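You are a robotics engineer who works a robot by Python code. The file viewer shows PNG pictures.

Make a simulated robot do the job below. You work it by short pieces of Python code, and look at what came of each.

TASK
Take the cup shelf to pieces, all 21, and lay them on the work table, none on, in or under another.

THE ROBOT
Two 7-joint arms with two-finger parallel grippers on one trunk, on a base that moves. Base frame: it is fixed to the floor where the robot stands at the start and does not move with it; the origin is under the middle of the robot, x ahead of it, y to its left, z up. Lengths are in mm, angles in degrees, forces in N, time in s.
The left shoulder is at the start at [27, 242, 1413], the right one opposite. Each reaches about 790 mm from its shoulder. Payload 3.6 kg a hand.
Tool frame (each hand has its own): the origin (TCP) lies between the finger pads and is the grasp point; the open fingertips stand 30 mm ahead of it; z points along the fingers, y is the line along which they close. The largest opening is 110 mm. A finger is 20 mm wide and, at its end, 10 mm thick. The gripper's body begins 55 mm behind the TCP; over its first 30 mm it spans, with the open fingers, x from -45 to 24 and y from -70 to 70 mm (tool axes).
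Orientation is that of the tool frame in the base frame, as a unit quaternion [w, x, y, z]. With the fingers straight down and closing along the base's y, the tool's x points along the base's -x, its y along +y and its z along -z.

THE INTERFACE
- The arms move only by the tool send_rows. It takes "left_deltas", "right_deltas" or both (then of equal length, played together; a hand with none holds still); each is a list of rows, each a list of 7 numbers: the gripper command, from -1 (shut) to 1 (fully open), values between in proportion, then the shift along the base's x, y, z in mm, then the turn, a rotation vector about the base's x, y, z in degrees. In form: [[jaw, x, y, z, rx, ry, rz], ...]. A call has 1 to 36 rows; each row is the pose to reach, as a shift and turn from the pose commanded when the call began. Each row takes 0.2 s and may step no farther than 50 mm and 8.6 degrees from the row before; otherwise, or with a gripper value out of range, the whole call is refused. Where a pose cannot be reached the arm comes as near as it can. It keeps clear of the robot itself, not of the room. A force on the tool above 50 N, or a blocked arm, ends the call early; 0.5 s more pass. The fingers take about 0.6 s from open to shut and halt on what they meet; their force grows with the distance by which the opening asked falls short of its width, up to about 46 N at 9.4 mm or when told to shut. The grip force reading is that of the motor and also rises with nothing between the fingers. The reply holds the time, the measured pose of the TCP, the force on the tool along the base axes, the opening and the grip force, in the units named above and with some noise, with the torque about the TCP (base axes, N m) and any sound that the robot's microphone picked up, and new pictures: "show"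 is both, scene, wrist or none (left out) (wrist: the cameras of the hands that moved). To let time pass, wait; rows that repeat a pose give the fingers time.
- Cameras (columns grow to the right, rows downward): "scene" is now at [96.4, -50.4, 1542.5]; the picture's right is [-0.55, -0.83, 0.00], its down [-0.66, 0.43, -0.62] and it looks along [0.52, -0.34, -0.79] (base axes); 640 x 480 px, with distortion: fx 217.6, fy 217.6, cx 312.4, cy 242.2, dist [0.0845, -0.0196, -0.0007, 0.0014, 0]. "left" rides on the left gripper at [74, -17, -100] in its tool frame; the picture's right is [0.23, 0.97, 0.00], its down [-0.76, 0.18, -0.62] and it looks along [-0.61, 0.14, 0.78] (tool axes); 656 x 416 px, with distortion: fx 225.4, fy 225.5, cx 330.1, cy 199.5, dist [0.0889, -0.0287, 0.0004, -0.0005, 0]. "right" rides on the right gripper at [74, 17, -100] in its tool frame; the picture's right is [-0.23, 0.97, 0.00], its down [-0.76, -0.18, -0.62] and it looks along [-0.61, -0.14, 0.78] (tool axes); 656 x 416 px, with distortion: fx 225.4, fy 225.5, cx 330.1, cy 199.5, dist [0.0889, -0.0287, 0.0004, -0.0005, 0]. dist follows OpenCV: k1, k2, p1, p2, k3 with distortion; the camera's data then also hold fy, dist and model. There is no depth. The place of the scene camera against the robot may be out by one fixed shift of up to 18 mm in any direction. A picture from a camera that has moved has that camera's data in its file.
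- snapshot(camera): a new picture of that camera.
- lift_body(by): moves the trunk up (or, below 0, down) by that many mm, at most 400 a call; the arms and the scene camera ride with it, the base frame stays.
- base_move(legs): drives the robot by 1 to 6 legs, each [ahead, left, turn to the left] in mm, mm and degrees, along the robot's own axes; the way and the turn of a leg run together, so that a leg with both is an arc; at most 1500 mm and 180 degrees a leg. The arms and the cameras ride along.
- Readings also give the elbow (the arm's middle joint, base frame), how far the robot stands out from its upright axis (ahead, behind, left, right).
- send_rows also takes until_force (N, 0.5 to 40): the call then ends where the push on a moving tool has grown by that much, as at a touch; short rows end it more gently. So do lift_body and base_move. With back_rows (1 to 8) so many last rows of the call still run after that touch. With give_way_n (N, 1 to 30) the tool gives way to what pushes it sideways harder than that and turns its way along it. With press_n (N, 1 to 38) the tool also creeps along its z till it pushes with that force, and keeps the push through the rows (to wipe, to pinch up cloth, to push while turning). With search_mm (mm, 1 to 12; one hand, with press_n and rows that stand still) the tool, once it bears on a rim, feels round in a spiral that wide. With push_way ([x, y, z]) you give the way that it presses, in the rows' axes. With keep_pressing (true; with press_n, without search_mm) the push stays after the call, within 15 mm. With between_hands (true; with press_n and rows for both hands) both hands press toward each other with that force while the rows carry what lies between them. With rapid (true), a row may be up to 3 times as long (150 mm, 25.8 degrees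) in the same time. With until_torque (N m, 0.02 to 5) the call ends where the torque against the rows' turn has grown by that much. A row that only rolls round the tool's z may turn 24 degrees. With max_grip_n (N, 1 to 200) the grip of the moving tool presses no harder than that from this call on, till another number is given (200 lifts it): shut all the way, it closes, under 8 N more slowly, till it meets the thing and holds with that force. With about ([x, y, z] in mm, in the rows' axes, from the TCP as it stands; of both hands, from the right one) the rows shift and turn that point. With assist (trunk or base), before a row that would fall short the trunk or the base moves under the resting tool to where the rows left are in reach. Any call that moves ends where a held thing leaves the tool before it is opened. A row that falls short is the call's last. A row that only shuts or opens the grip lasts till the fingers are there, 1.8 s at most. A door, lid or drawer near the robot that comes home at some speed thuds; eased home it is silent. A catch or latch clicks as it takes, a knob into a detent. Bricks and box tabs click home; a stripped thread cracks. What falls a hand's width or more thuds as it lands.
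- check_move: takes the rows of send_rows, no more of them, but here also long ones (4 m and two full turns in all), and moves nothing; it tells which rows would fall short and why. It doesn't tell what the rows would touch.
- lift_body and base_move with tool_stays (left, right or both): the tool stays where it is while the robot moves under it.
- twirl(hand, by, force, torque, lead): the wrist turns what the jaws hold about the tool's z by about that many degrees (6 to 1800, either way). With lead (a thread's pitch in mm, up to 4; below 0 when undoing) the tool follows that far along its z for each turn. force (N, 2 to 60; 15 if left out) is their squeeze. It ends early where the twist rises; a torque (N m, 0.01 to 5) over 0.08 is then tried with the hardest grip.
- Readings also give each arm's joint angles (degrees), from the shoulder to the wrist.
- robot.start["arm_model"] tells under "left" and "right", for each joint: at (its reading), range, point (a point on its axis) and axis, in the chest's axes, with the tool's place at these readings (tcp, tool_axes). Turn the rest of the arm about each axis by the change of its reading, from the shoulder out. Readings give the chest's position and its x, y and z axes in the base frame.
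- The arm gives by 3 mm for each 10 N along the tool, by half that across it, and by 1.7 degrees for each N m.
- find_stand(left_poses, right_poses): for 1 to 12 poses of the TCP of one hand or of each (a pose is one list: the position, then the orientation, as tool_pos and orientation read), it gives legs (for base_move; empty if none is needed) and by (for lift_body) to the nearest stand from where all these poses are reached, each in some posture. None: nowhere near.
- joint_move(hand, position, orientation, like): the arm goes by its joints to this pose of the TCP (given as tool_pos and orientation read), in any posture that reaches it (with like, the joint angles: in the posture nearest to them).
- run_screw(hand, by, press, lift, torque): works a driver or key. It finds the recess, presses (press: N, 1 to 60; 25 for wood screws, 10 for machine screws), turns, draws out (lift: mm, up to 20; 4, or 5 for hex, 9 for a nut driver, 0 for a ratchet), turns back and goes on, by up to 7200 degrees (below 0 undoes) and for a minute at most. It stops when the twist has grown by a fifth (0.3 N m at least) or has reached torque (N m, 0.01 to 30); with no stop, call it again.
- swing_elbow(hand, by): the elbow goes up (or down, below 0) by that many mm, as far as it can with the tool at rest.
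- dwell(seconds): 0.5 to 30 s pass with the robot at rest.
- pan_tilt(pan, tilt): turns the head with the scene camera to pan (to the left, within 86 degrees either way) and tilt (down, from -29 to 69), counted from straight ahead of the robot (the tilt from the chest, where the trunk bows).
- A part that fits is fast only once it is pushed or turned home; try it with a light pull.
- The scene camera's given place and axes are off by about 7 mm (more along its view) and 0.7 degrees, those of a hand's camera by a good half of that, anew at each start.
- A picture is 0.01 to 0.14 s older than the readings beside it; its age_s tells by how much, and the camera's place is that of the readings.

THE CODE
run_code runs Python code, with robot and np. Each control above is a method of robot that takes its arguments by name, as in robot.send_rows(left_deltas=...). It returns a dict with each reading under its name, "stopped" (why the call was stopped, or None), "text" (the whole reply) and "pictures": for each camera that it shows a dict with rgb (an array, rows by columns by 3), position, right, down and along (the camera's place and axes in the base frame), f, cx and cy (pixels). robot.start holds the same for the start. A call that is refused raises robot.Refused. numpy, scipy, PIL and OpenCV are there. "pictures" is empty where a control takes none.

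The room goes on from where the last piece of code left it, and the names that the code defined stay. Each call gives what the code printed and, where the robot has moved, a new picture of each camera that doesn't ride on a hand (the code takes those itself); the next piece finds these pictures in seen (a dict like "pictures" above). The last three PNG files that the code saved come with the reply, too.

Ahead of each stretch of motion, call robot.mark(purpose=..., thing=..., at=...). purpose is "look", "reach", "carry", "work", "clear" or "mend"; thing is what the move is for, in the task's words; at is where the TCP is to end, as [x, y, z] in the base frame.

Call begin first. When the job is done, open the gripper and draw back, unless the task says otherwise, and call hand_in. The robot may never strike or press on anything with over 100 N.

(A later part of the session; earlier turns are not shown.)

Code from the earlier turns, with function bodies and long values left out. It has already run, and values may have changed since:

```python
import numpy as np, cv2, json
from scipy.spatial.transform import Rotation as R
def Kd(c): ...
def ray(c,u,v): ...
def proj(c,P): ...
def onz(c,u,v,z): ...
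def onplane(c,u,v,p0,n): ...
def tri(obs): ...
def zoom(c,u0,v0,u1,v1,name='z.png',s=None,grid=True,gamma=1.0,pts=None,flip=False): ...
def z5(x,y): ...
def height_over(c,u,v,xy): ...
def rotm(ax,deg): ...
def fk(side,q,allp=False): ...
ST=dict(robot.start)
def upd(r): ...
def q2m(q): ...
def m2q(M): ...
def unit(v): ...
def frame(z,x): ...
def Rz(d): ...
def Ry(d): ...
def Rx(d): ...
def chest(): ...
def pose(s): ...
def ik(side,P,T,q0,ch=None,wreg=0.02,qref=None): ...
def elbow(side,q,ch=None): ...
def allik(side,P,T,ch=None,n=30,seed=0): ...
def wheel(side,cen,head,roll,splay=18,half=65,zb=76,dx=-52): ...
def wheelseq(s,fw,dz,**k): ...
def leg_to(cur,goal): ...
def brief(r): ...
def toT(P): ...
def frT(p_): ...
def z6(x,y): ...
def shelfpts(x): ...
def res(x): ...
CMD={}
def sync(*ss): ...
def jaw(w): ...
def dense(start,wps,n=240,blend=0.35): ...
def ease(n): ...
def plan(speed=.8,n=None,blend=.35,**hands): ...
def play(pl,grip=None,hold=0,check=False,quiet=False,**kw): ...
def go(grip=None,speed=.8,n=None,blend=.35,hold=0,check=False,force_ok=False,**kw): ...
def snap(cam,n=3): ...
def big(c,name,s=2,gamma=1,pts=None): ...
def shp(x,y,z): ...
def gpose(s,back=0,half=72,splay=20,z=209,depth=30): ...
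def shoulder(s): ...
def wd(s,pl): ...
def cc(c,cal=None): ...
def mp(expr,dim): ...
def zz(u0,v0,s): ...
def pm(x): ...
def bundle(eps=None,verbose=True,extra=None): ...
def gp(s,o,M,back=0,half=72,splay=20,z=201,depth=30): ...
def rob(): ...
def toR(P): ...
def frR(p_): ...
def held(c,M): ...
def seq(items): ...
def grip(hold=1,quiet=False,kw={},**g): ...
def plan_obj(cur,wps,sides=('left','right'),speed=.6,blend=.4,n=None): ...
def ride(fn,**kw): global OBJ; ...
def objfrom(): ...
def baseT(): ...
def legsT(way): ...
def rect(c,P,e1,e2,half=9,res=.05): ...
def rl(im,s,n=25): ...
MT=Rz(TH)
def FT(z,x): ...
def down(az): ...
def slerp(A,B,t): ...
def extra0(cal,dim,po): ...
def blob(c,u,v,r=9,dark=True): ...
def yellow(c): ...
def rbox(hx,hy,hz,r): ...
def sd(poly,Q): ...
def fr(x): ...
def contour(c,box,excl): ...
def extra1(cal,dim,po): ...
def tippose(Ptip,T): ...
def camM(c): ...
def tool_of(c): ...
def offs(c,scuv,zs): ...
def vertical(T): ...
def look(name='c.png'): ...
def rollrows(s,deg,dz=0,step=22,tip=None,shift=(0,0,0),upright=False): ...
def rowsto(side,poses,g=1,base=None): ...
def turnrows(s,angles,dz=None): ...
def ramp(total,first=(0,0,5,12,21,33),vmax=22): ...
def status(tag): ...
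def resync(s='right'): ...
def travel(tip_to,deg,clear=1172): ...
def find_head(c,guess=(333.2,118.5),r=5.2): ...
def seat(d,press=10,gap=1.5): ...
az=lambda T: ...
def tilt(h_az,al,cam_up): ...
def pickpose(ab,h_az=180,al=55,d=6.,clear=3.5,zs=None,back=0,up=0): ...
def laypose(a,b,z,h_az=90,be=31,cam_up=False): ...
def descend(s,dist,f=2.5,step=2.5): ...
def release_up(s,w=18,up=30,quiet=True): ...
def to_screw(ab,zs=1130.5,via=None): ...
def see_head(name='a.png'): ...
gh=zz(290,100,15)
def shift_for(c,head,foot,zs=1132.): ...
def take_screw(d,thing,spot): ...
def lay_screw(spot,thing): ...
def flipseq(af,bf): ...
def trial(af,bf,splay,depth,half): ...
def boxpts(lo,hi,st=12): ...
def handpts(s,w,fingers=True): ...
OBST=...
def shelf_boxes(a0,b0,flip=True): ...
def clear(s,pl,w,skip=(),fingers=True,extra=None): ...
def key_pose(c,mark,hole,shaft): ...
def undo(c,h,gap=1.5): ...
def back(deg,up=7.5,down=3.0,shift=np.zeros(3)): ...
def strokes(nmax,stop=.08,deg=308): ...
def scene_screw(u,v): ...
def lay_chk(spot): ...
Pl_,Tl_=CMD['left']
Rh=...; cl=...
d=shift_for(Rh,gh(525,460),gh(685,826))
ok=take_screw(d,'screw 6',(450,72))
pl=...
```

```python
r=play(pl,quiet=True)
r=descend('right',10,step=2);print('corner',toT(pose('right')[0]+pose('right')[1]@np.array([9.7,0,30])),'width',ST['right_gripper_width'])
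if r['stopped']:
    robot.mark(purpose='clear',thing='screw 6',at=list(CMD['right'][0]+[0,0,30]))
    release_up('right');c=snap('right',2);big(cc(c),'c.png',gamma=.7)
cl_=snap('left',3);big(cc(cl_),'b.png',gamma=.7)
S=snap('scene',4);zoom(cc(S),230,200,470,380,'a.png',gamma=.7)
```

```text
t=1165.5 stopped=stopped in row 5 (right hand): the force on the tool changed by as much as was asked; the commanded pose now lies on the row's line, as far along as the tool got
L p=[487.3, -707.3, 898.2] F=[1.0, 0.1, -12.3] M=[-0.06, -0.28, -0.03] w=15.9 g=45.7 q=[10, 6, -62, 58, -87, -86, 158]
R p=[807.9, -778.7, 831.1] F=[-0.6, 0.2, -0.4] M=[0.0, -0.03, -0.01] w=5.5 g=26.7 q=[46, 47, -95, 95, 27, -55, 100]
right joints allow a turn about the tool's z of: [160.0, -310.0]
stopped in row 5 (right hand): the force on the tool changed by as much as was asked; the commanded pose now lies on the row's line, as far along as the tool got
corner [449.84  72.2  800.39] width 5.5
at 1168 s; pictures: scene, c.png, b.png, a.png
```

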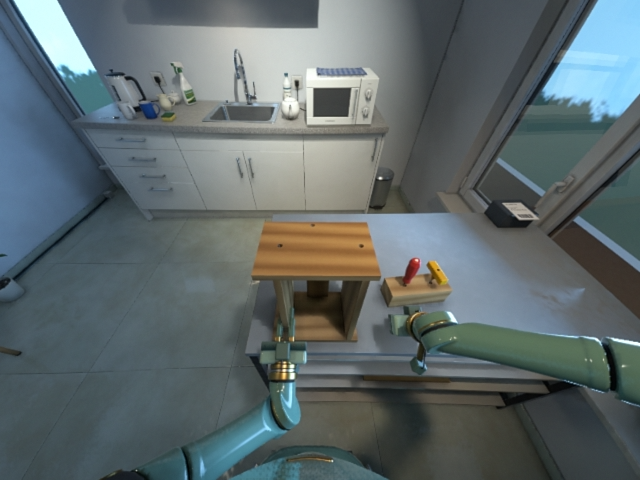

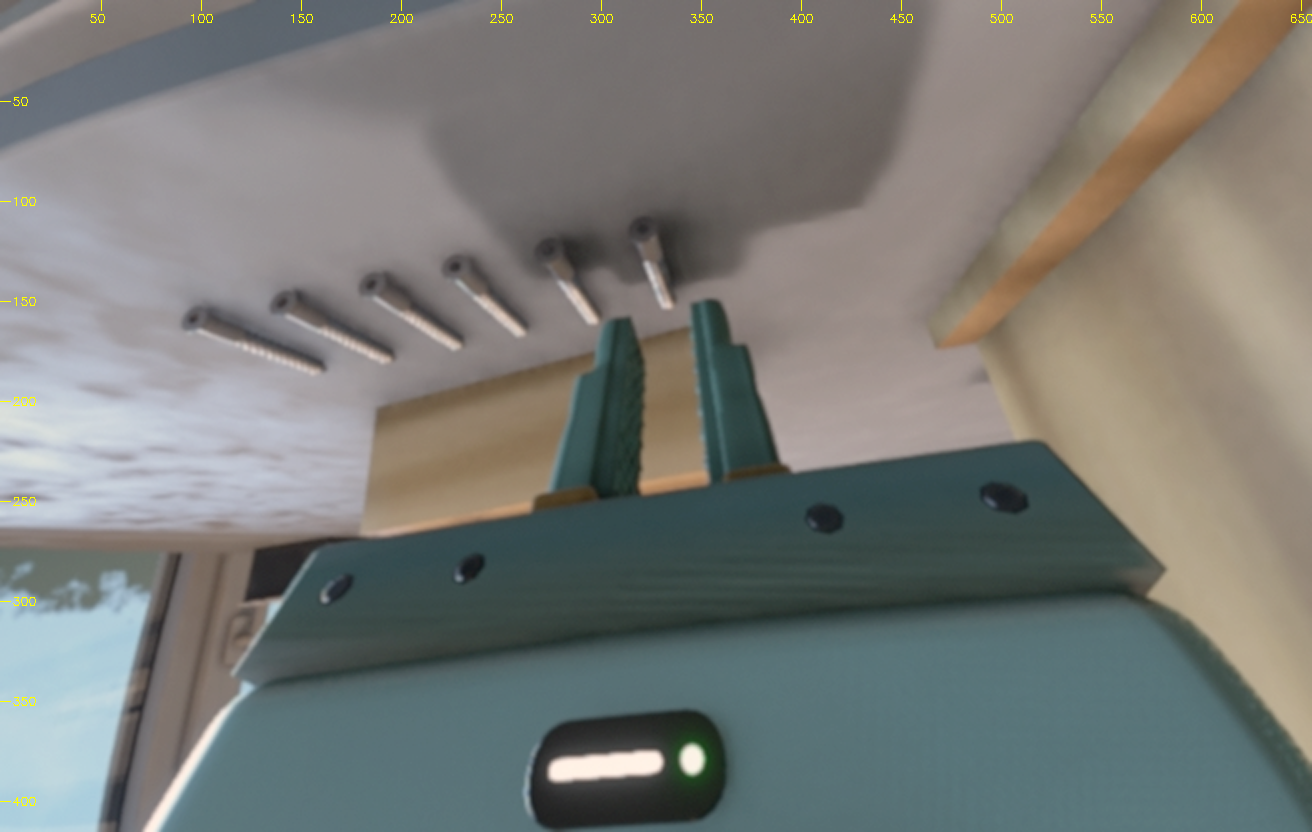

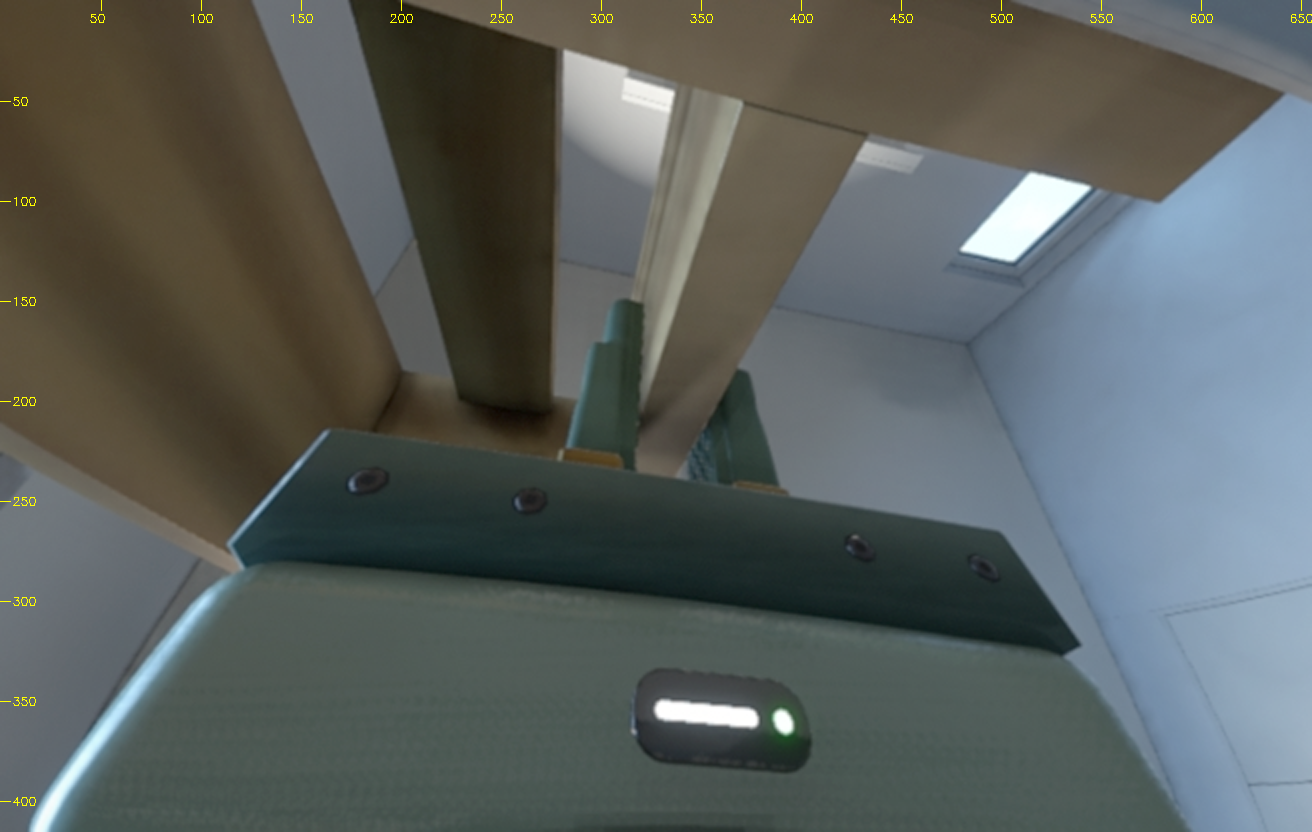

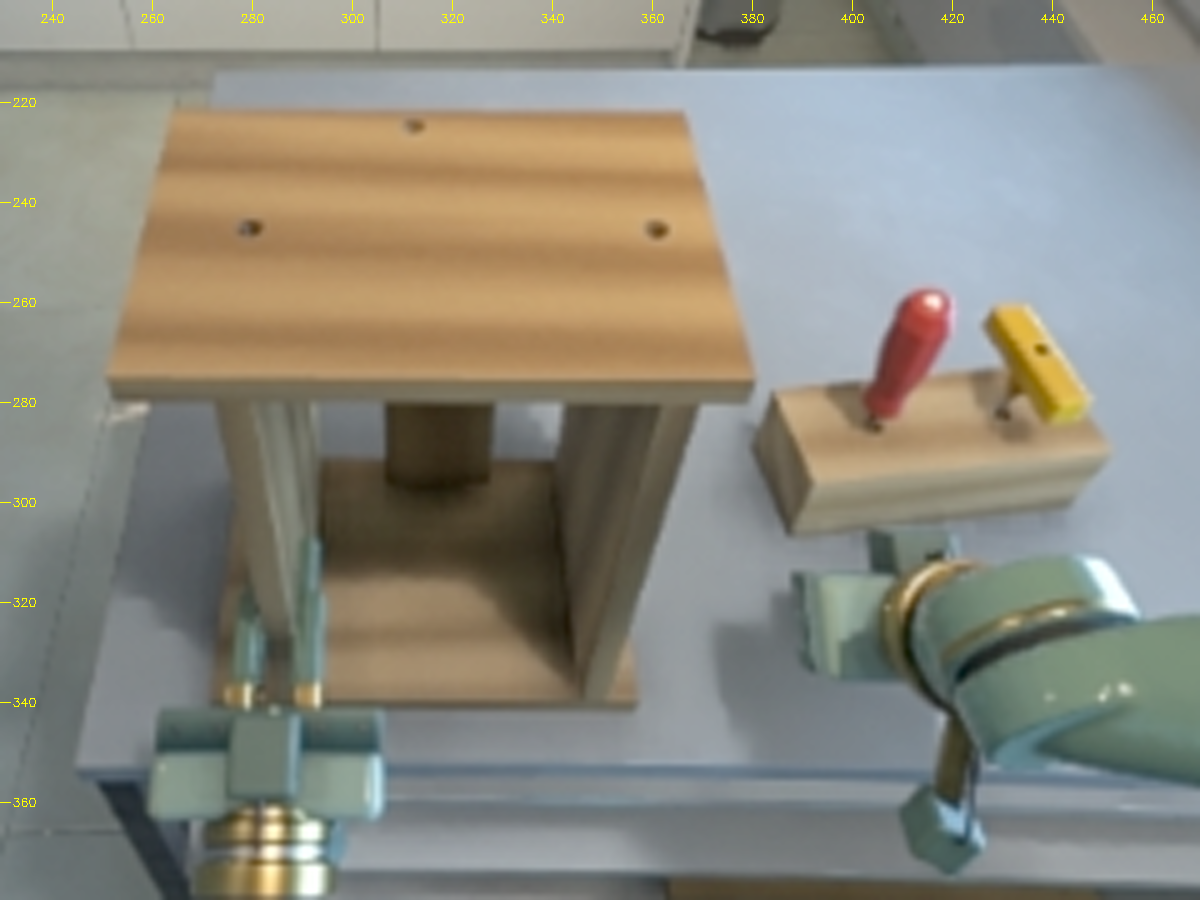

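```python
k=cc(S);f=zz(230,200,5)
for nm,(x,y),z in [('FL',(108,376),1131),('FR',(755,379),1131),('BR',(685,114),1131),('BL',(174,111),1131),('h1',(250,228),1131),('h2',(657,229),1131),('h3',(414,125),1131),('lowFR',(637,704),817.5),('edgeL',(77,768),801),('edge',(700,770),801)]:
    print(nm,toT(onz(k,*f(x,y),z)))
print(baseT(),toT(shoulder('right')),toT(shoulder('left')))
for sg in(1,-1):
  for hz in (90,105,115):
    h=np.array([np.cos(np.radians(hz)),np.sin(np.radians(hz)),0]);xx=np.array([h[1],-h[0],0])*sg
    Tr=FT(h,xx);Pg=frT([208,47,1123])
    P,T=CMD['right']
    w=[(frT([470,20,980]),slerp(T,Tr,.4)),(frT([330,-35,1110]),slerp(T,Tr,.9)),(Pg-Tr[:,2]*68,Tr),(Pg,Tr)]
    print(sg,hz,go(right=w,check=True)[:400])
```

```text
FL [  67.66   25.6  1131.  ]
FR [ 317.49   25.57 1131.  ]
BR [ 317.78  182.48 1131.  ]
BL [  68.54  183.18 1131.  ]
h1 [ 113.78  104.68 1131.  ]
h2 [ 292.46  105.13 1131.  ]
h3 [ 185.77  173.87 1131.  ]
lowFR [317.15  21.21 817.5 ]
edgeL [ -5.07  -7.63 801.  ]
edge [350.8   -7.82 801.  ]
[np.float64(193.81658450535363), np.float64(-358.7101637404202), np.float64(89.77805663837712)] [ 431.12 -321.28 1339.29] [ -52.29 -319.41 1339.29]
1 90 right hand would fall short: row 15, 16, 17, 18, 19, 20, 21, 22, 23 (row 15: the arm would meet the robot's body; short by 17.0 mm and 4.0 degrees; another posture of the arm reaches the last pose; with assist the robot looks for a place from which the rows are in reach)
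1 105 right hand would fall short: row 18, 19, 20, 21, 22, 23, 24 (row 18: the arm would meet the robot's body; short by 31.0 mm and 5.0 degrees; another posture of the arm reaches the last pose; with assist the robot looks for a place from which the rows are in reach)
1 115 every row is in reach
-1 90 right hand would fall short: row 17, 18, 19, 20, 21, 22, 23, 24 (row 17: the arm would meet the robot's body; short by 23.0 mm and 4.0 degrees; another posture of the arm reaches the last pose; with assist the robot looks for a place from which the rows are in reach)
-1 105 right hand would fall short: row 17, 18, 19, 20, 21, 22 (row 17: the arm would meet the robot's body; short by 28.0 mm and 3.0 degrees; another posture of the arm reaches the last pose; with assist the robot looks for a place from which the rows are in reach)
-1 115 every row is in reach
at 1168 s; pictures: scene
```

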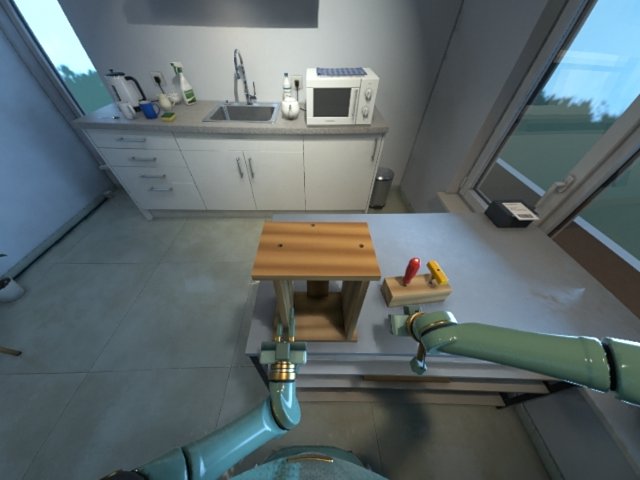

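```python
OBST.update(shelf_boxes(74.0,24.0));OBST['screws']=([440,40,801],[620,102,812])
sync('left');P,T=CMD['left'];print(toT(P),MT.T@T[:,2],MT.T@T[:,0])
def tl(al,hz=90): return tilt(hz,al,False)
Pl,Tl=laypose(207,103,817.5+8,90,48,False)
wl=[(frT([121.7,22,902]),tl(85)),(frT([122,-16,908]),tl(42)),(frT([165,-22,905]),tl(36)),(frT([203,-2,895]),tl(38)),(frT([207,55,868]),tl(45)),(Pl,Tl)]
hz=115;h=np.array([np.cos(np.radians(hz)),np.sin(np.radians(hz)),0]);Tr=FT(h,[h[1],-h[0],0])
Pg=frT([222,78,1122.5])-Tr[:,2]*30
P,T=CMD['right']
wr=[(frT([470,20,980]),slerp(T,Tr,.4)),(frT([350,-50,1105]),slerp(T,Tr,.9)),(Pg-Tr[:,2]*74,Tr)]
pl=plan(left=wl,right=wr,speed=.7)
print(len(pl['left']),play(pl,check=True))
print('L',clear('left',pl['left'],34));print('L shut',clear('left',pl['left'][-9:],0));print('R',clear('right',pl['right'],44))
print('R grip',clear('right',[(Pg,Tr)],44,fingers=False))
for i in range(0,len(pl['left']),2):
    P,T=pl['left'][i];print(i,toT(P).round(0),toT(P-190*T[:,2]).round(0),clear('left',[pl['left'][i]],34))
```

```text
[122.1   50.02 898.8 ] [-0.    0.96  0.26] [-0.    0.26 -0.96]
26 every row is in reach
L {'lowside': (8, 25), 'board1': (8, 0), 'table': (14, 0), 'board2': (25, 25)}
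L shut {'lowside': (8, 8), 'board1': (17, 4), 'table': (24, 8), 'board2': (25, 8)}
R {'topside': (16, 24), 'board2': (20, 22), 'screws': (20, 0), 'table': (30, 0)}
R grip {'topside': (13, 0), 'board2': (18, 0)}
0 [122.  49. 899.] [ 122. -134.  850.] {'board1': (8, 0), 'table': (14, 0), 'lowside': (39, 0)}
2 [122.  45. 899.] [ 122. -142.  862.] {'board1': (8, 0), 'table': (25, 0)}
4 [122.  35. 901.] [ 122. -155.  886.] {'board1': (8, 0)}
6 [122.  23. 902.] [ 122. -166.  918.] {'board1': (9, 0)}
8 [122.  14. 903.] [ 122. -170.  949.] {'board1': (9, 0)}
10 [122.   6. 905.] [ 122. -169.  979.] {'board1': (8, 0)}
12 [122.  -2. 906.] [ 122. -163. 1008.] {'board1': (8, 0)}
14 [122. -10. 907.] [ 122. -153. 1033.] {'board1': (10, 0)}
16 [138. -18. 907.] [ 138. -140. 1053.] {'board1': (15, 0)}
18 [187. -10. 899.] [ 187. -125. 1051.] {'board1': (31, 0)}
20 [205.  29. 880.] [ 205.  -97. 1022.] {'board1': (20, 0), 'board2': (30, 0), 'lowside': (34, 0)}
22 [207.  66. 863.] [207. -70. 994.] {'lowside': (17, 0), 'board1': (17, 0), 'board2': (25, 0), 'table': (34, 0)}
24 [207.  85. 854.] [207. -56. 982.] {'lowside': (9, 0), 'board1': (17, 0), 'table': (25, 0), 'board2': (25, 0)}
at 1168 s; pictures: scene
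```

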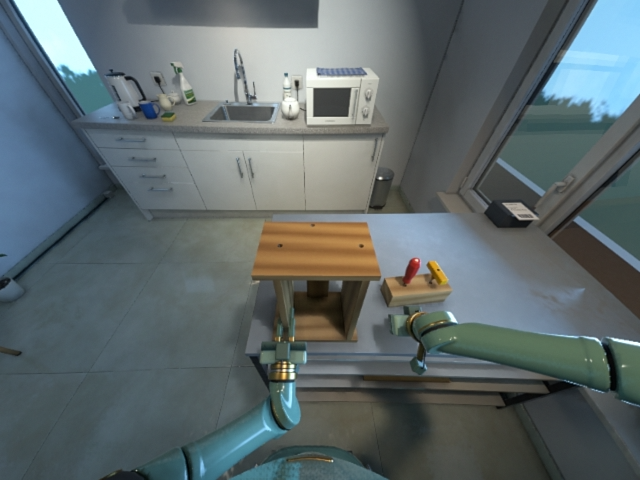

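```python
robot.mark(purpose='reach',thing='top side of the cup shelf (right hand), lower side to hold it down (left hand)',at=list(Pg))
P,T=CMD['left']
r=play({'left':[(P-[0,0,1.5],T),(P-[0,0,2.5],T),(P-[0,0,2.5],T),(P-[0,0,1],T)]},grip={'left':[-1,jaw(22),jaw(34),jaw(34)]},quiet=True);print(ST['left_force'],ST['left_gripper_width'])
n=len(pl['left'])
r=play(pl,grip={'left':[jaw(34)]*18+[jaw(20),jaw(8),jaw(0)],'right':[jaw(18)]*4+list(np.linspace(jaw(18),jaw(44),10))},hold=1)
Rr=snap('right',3);big(cc(Rr),'a.png',gamma=.7,pts=[frT([a_,25.5,z_]) for a_ in(74,200,324) for z_ in(1114.5,1131)])
Ll=snap('left',3);big(cc(Ll),'b.png',gamma=.6)
```

```text
[0.4, -0.7, 0.9] 33.8
t=1174.6 stopped=None
L p=[580.6, -693.0, 851.3] F=[-0.1, 0.2, 0.3] M=[-0.01, 0.01, 0.01] w=0.0 g=35.1 q=[15, -4, -52, 73, -18, -67, 85]
R p=[607.6, -808.3, 1121.8] F=[-0.1, 0.8, -0.1] M=[0.0, -0.02, 0.0] w=43.6 g=0.0 q=[56, 42, -113, 138, -26, -97, 38]
left joints allow a turn about the tool's z of: [330.0, -10.0]
right joints allow a turn about the tool's z of: [280.0, -250.0]
at 1175 s; pictures: scene, a.png, b.png
```

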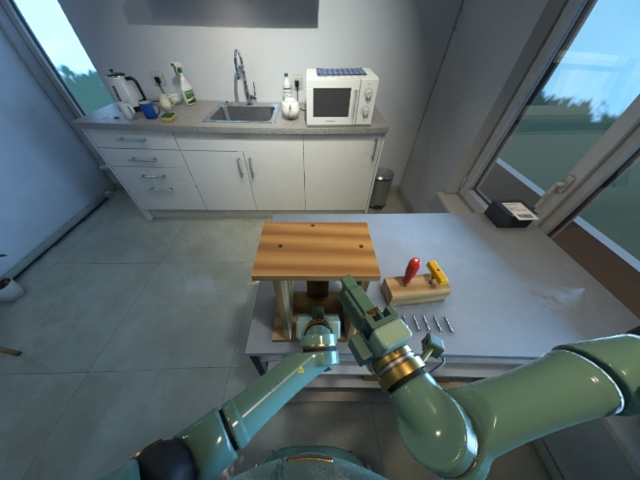

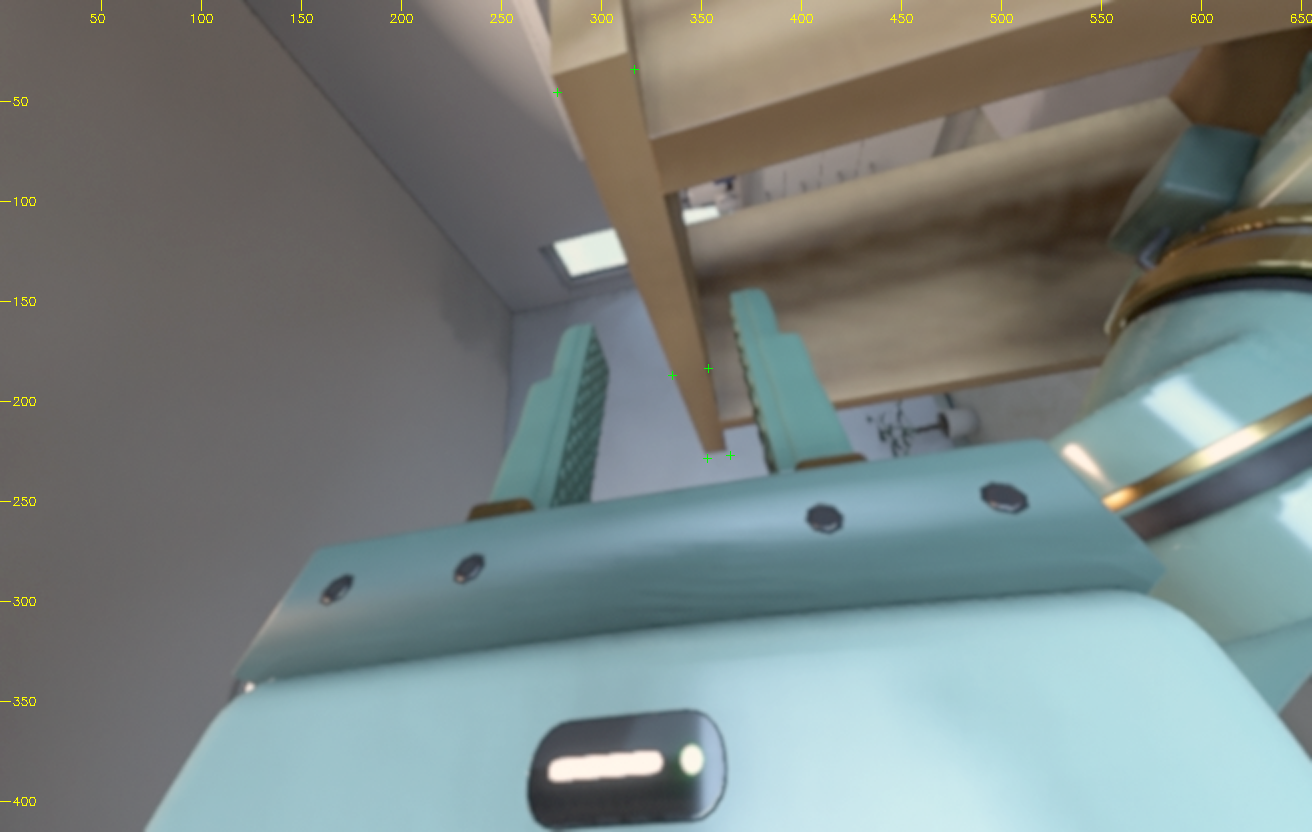

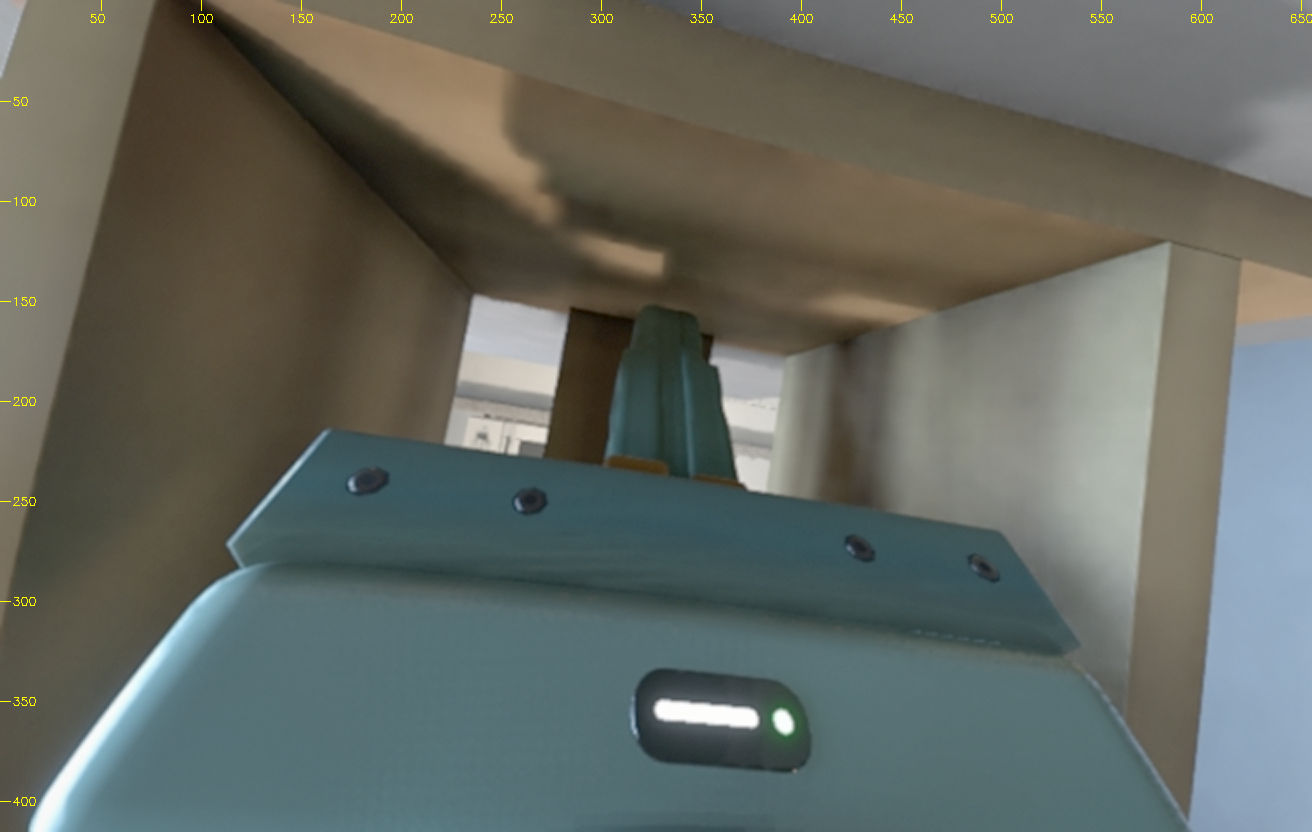

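```python
k=cc(Rr);nb=MT[:,1]
for x,y in[(555,76),(628,52),(706,452),(725,450)]:print(toT(onplane(k,x/2-.5,y/2-.5,frT([0,25.5,0]),nb)))
print(toT(tool_of(Rr)[0]),toT(CMD['right'][0]))
robot.mark(purpose='work',thing='lower side (hold it down)',at=list(CMD['left'][0]-[0,0,8]))
r=descend('left',14,f=4,step=2);P,T=pose('left');print('corner',[toT(P+T@np.array([x,0,30])) for x in(9.7,-9.7)])
assert r['stopped']
r=upd(robot.send_rows(left_deltas=[[-1,0,0,0,0,0,0]]*4,press_n=24,push_way=[0,0,-1],keep_pressing=True));brief(r)
```

```text
[ 326.94   25.5  1130.13]
[ 327.16   25.5  1114.92]
[  88.71   25.5  1129.91]
[  86.44   25.5  1117.29]
[ 263.98  -17.62 1122.67] [ 265.95  -16.26 1122.5 ]
t=1176.5 stopped=stopped in row 7 (left hand): the force on the tool changed by as much as was asked; the commanded pose now lies on the row's line, as far along as the tool got
L p=[579.1, -692.8, 843.4] F=[-0.5, -0.4, 1.9] M=[0.02, -0.01, -0.01] w=0.0 g=35.9 q=[15, -4, -52, 70, -19, -65, 86]
R p=[607.8, -808.5, 1121.7] F=[-0.2, -0.2, -0.1] M=[-0.01, -0.02, 0.03] w=43.6 g=0.2 q=[56, 42, -114, 138, -26, -97, 38]
left joints allow a turn about the tool's z of: [330.0, 0.0]
stopped in row 7 (left hand): the force on the tool changed by as much as was asked; the commanded pose now lies on the row's line, as far along as the tool got
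corner [array([206.36, 102.98, 816.14]), array([206.33, 115.94, 830.58])]
t=1177.8 stopped=None
L p=[582.5, -694.3, 842.9] F=[-0.1, 0.4, 25.5] M=[0.42, -0.08, 0.0] w=0.0 g=35.7 q=[16, -4, -52, 69, -21, -64, 88]
R p=[607.3, -810.6, 1121.0] F=[-0.3, 0.1, -0.1] M=[0.01, 0.02, 0.0] w=43.6 g=0.1 q=[56, 42, -114, 138, -26, -97, 38]
left joints allow a turn about the tool's z of: [330.0, 0.0]
at 1178 s; pictures: scene
```

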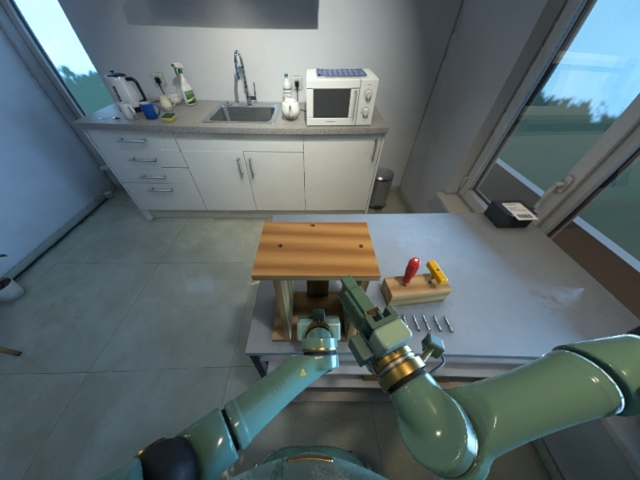

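```python
robot.mark(purpose='reach',thing='top side of the cup shelf',at=list(Pg))
r=go(right=[(Pg,Tr)],speed=.5,grip={'right':jaw(30)},quiet=True)
r=grip(right=-1,kw=dict(max_grip_n=200))
Rg=snap('right',3)
robot.mark(purpose='work',thing='top side (pull it off its dowels)',at=list(Pg+[0,0,25]))
P,T=CMD['right']
r=play({'right':[(P+[0,0,z],T) for z in(1,2.5,4,5.5,7)]},until_force=36)
print(toT(pose('right')[0]),np.degrees(R.from_matrix(pose('right')[1]@Tr.T).as_rotvec())@MT,np.array(ST['right_torque'])@MT)
Rr=snap('right',3);big(cc(Rr),'a.png',gamma=.7)
Ll=snap('left',3);big(cc(Ll),'b.png',gamma=.6)
```

```text
t=1180.4 stopped=None
L p=[582.7, -694.3, 842.9] F=[-0.2, -0.1, 23.0] M=[0.35, -0.1, -0.02] w=0.0 g=35.3 q=[15, -4, -52, 69, -21, -64, 88]
R p=[597.0, -735.5, 1122.6] F=[-0.2, 0.7, 1.5] M=[0.01, -0.23, -0.08] w=16.1 g=46.4 q=[62, 36, -108, 127, -19, -89, 38]
right joints allow a turn about the tool's z of: [260.0, -260.0]
t=1181.9 stopped=None
L p=[583.7, -692.4, 842.8] F=[0.0, -0.8, 25.2] M=[0.4, -0.07, 0.04] w=0.0 g=35.5 q=[15, -4, -52, 70, -21, -64, 87]
R p=[597.0, -734.0, 1121.6] F=[1.2, 1.1, -27.2] M=[0.06, -0.21, -0.03] w=16.1 g=45.8 q=[62, 36, -108, 128, -18, -89, 37]
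right joints allow a turn about the tool's z of: [260.0, -260.0]
[ 234.57   52.16 1121.6 ] [-0.28  0.07 -0.19] [ 0.11 -0.19 -0.03]
at 1182 s; pictures: scene, a.png, b.png
```

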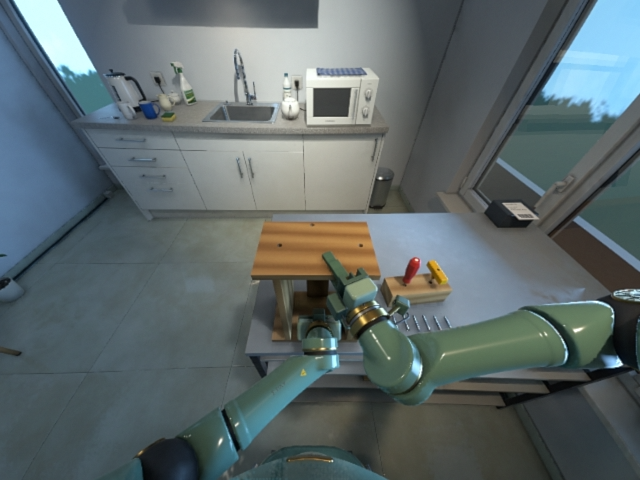

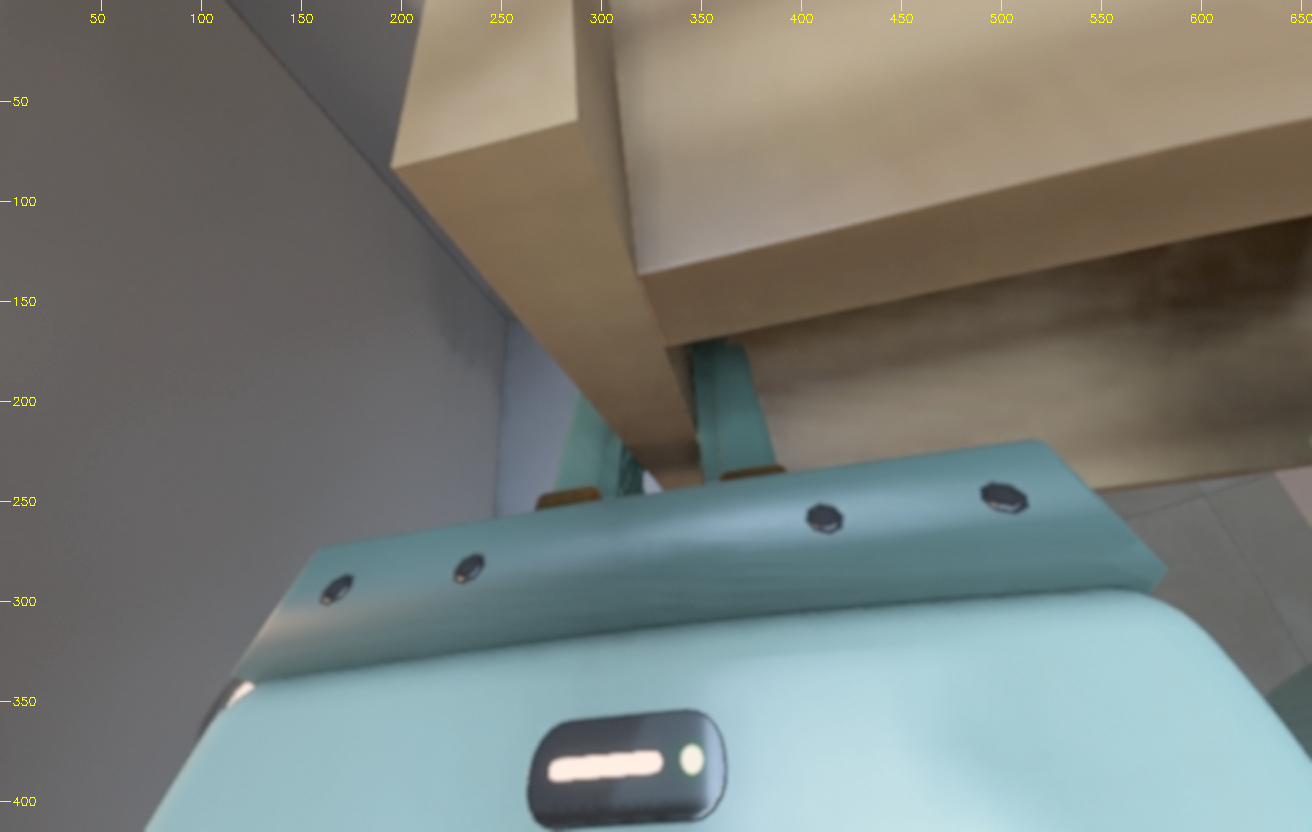

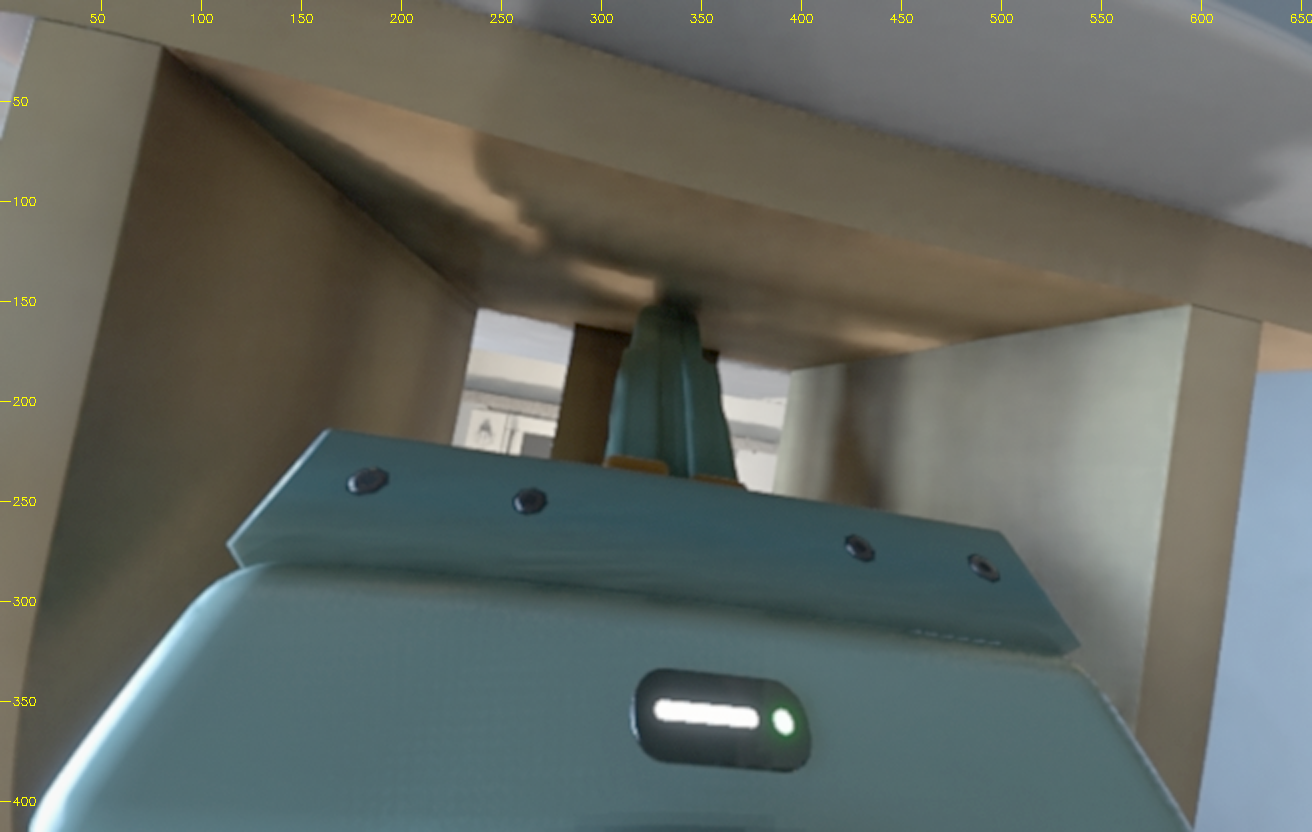

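```python
r=upd(robot.send_rows(left_deltas=[[-1,0,0,0,0,0,0]]*3,press_n=37,push_way=[0,0,-1],keep_pressing=True));print(ST['left_force'],ST['right_force'])
def pst():
    P,T=pose('right');print('R',toT(P),'rot',np.degrees(R.from_matrix(T@Tr.T).as_rotvec())@MT,'F',np.array(ST['right_force'])@MT,'M',np.array(ST['right_torque'])@MT,'w',ST['right_gripper_width'],'| L',toT(pose('left')[0]),np.array(ST['left_force'])@MT,'cmd',toT(CMD['right'][0]))
P,T=CMD['right']
r=play({'right':[(P+[0,0,z],rotm(MT[:,0]*a_)@T) for z,a_ in((1,.2),(2,.4),(3,.6))]},quiet=True);print(r['stopped']);pst()
Rr=snap('right',3);big(cc(Rr),'a.png',gamma=.7)
Ll=snap('left',3);big(cc(Ll),'b.png',gamma=.6)
```

```text
[-0.9, 0.3, 35.7] [1.8, 0.8, -33.4]
Traceback (most recent call last):
  File "code131", line 5, in <module>
    r=play({'right':[(P+[0,0,z],rotm(MT[:,0]*a_)@T) for z,a_ in((1,.2),(2,.4),(3,.6))]},quiet=True);print(r['stopped']);pst()
                                ~~~~^^^^^^^^^^^^
TypeError: rotm() missing 1 required positional argument: 'deg'
at 1183 s; pictures: scene
```

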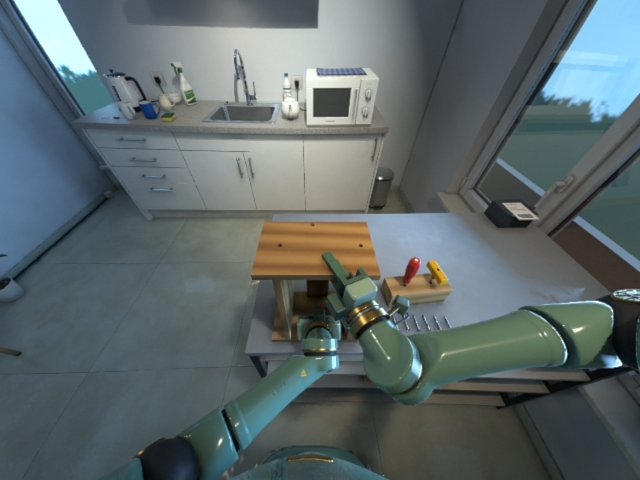

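```python
pst()
P,T=CMD['right']
r=play({'right':[(P+[0,0,z],rotm(MT[:,0],a_)@T) for z,a_ in((.7,.2),(1.4,.4),(2,.6))]},quiet=True);print(r['stopped']);pst()
Rr=snap('right',3);big(cc(Rr),'a.png',gamma=.7)
Ll=snap('left',3);big(cc(Ll),'b.png',gamma=.6)
```

```text
R [ 234.51   51.63 1121.4 ] rot [-0.21  0.1  -0.19] F [  1.52   1.25 -33.4 ] M [ 0.19 -0.23 -0.08] w 16.1 | L [210.74  88.96 842.4 ] [-0.95  0.05 35.7 ] cmd [ 234.68   50.81 1129.5 ]
None
R [ 233.46   50.92 1120.2 ] rot [-0.1   0.05 -0.11] F [  2.49   1.51 -39.3 ] M [-0.   -0.21 -0.02] w 16.1 | L [211.08  89.26 842.3 ] [-0.23 -1.41 39.9 ] cmd [ 234.68   50.81 1131.5 ]
at 1183 s; pictures: scene, a.png, b.png
```

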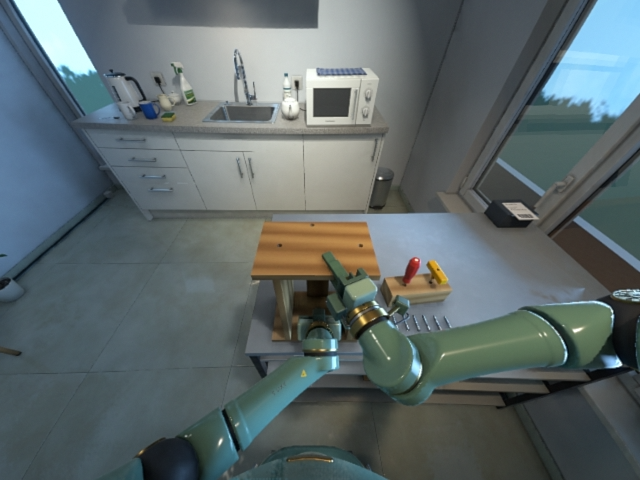

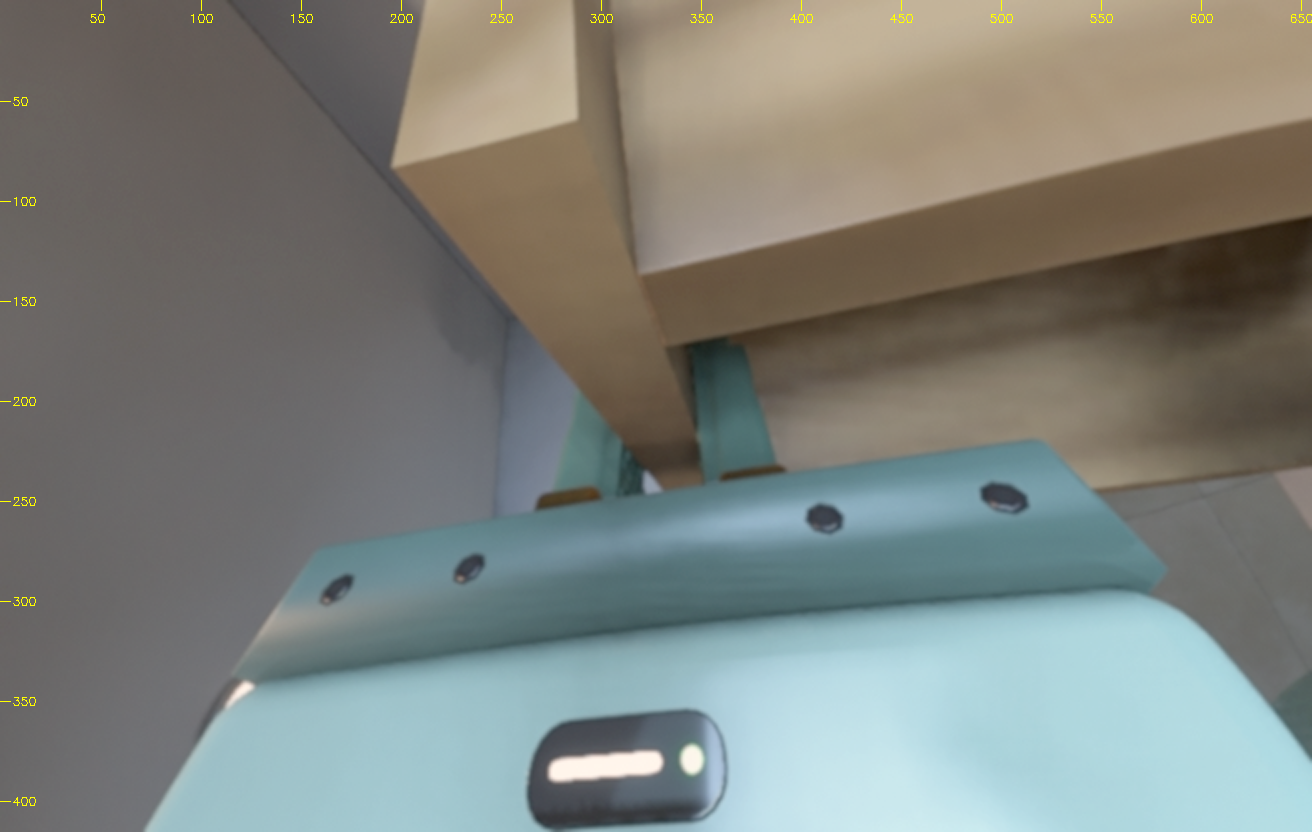

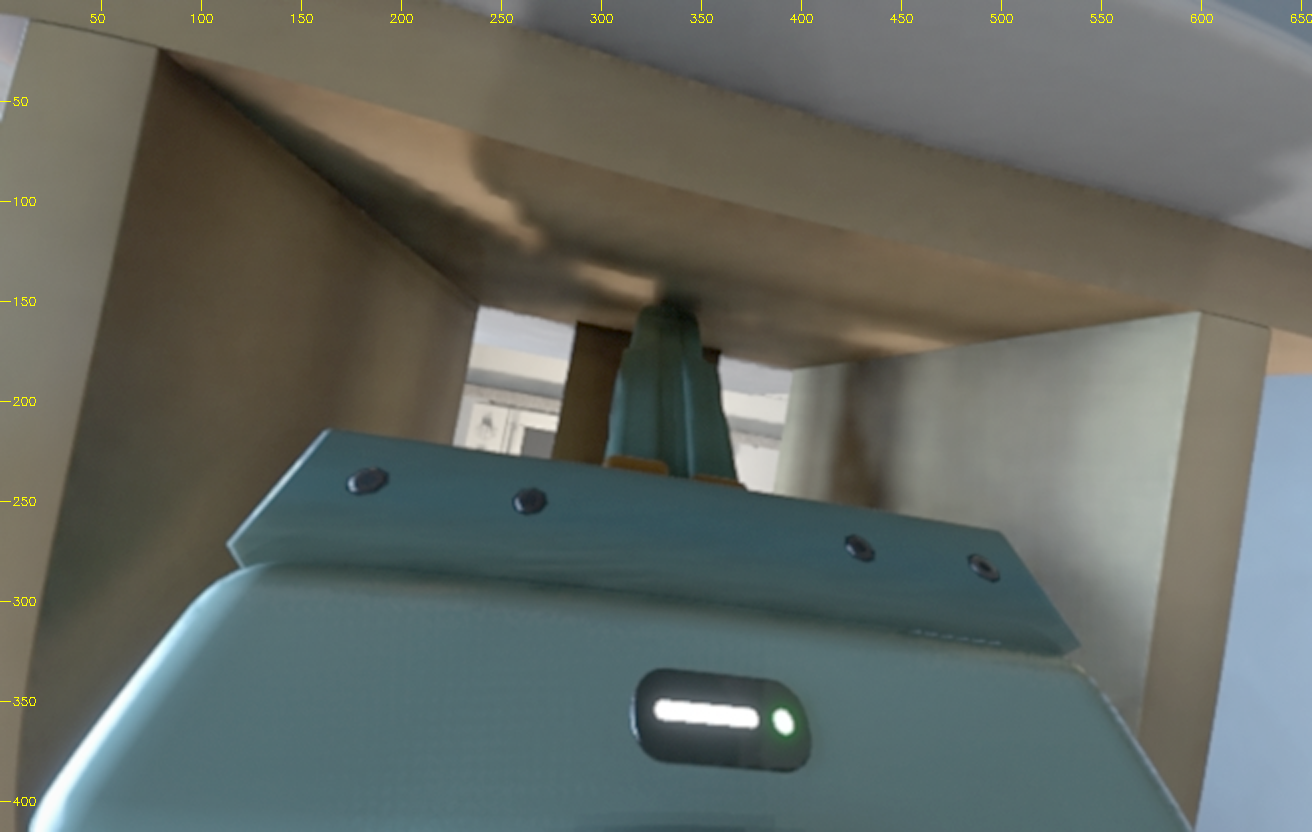

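```python
P,T=CMD['right']
r=play({'right':[(P+[0,0,z],rotm(MT[:,0],a_)@T) for z,a_ in((.6,.2),(1.2,.4),(1.8,.6),(1.8,.6),(1.8,.6))]},quiet=True);print(r['stopped']);pst();print([l for l in r['text'].split('\n') if 'sound' in l or 'heard' in l or 'mean' in l])
Rr=snap('right',3);big(cc(Rr),'a.png',gamma=.7)
Ll=snap('left',3);big(cc(Ll),'b.png',gamma=.6)
```

```text
None
R [ 233.99   52.   1122.  ] rot [-0.33 -0.04 -0.27] F [  1.46   2.99 -42.3 ] M [-0.25 -0.15 -0.11] w 16.1 | L [210.48  89.92 844.5 ] [-1.67 -1.08 37.1 ] cmd [ 234.68   50.81 1133.3 ]
['left_mean force: [-0.48, -0.11, 38.29]', 'right_mean force: [2.09, 2.11, -42.69]']
at 1185 s; pictures: scene, a.png, b.png
```

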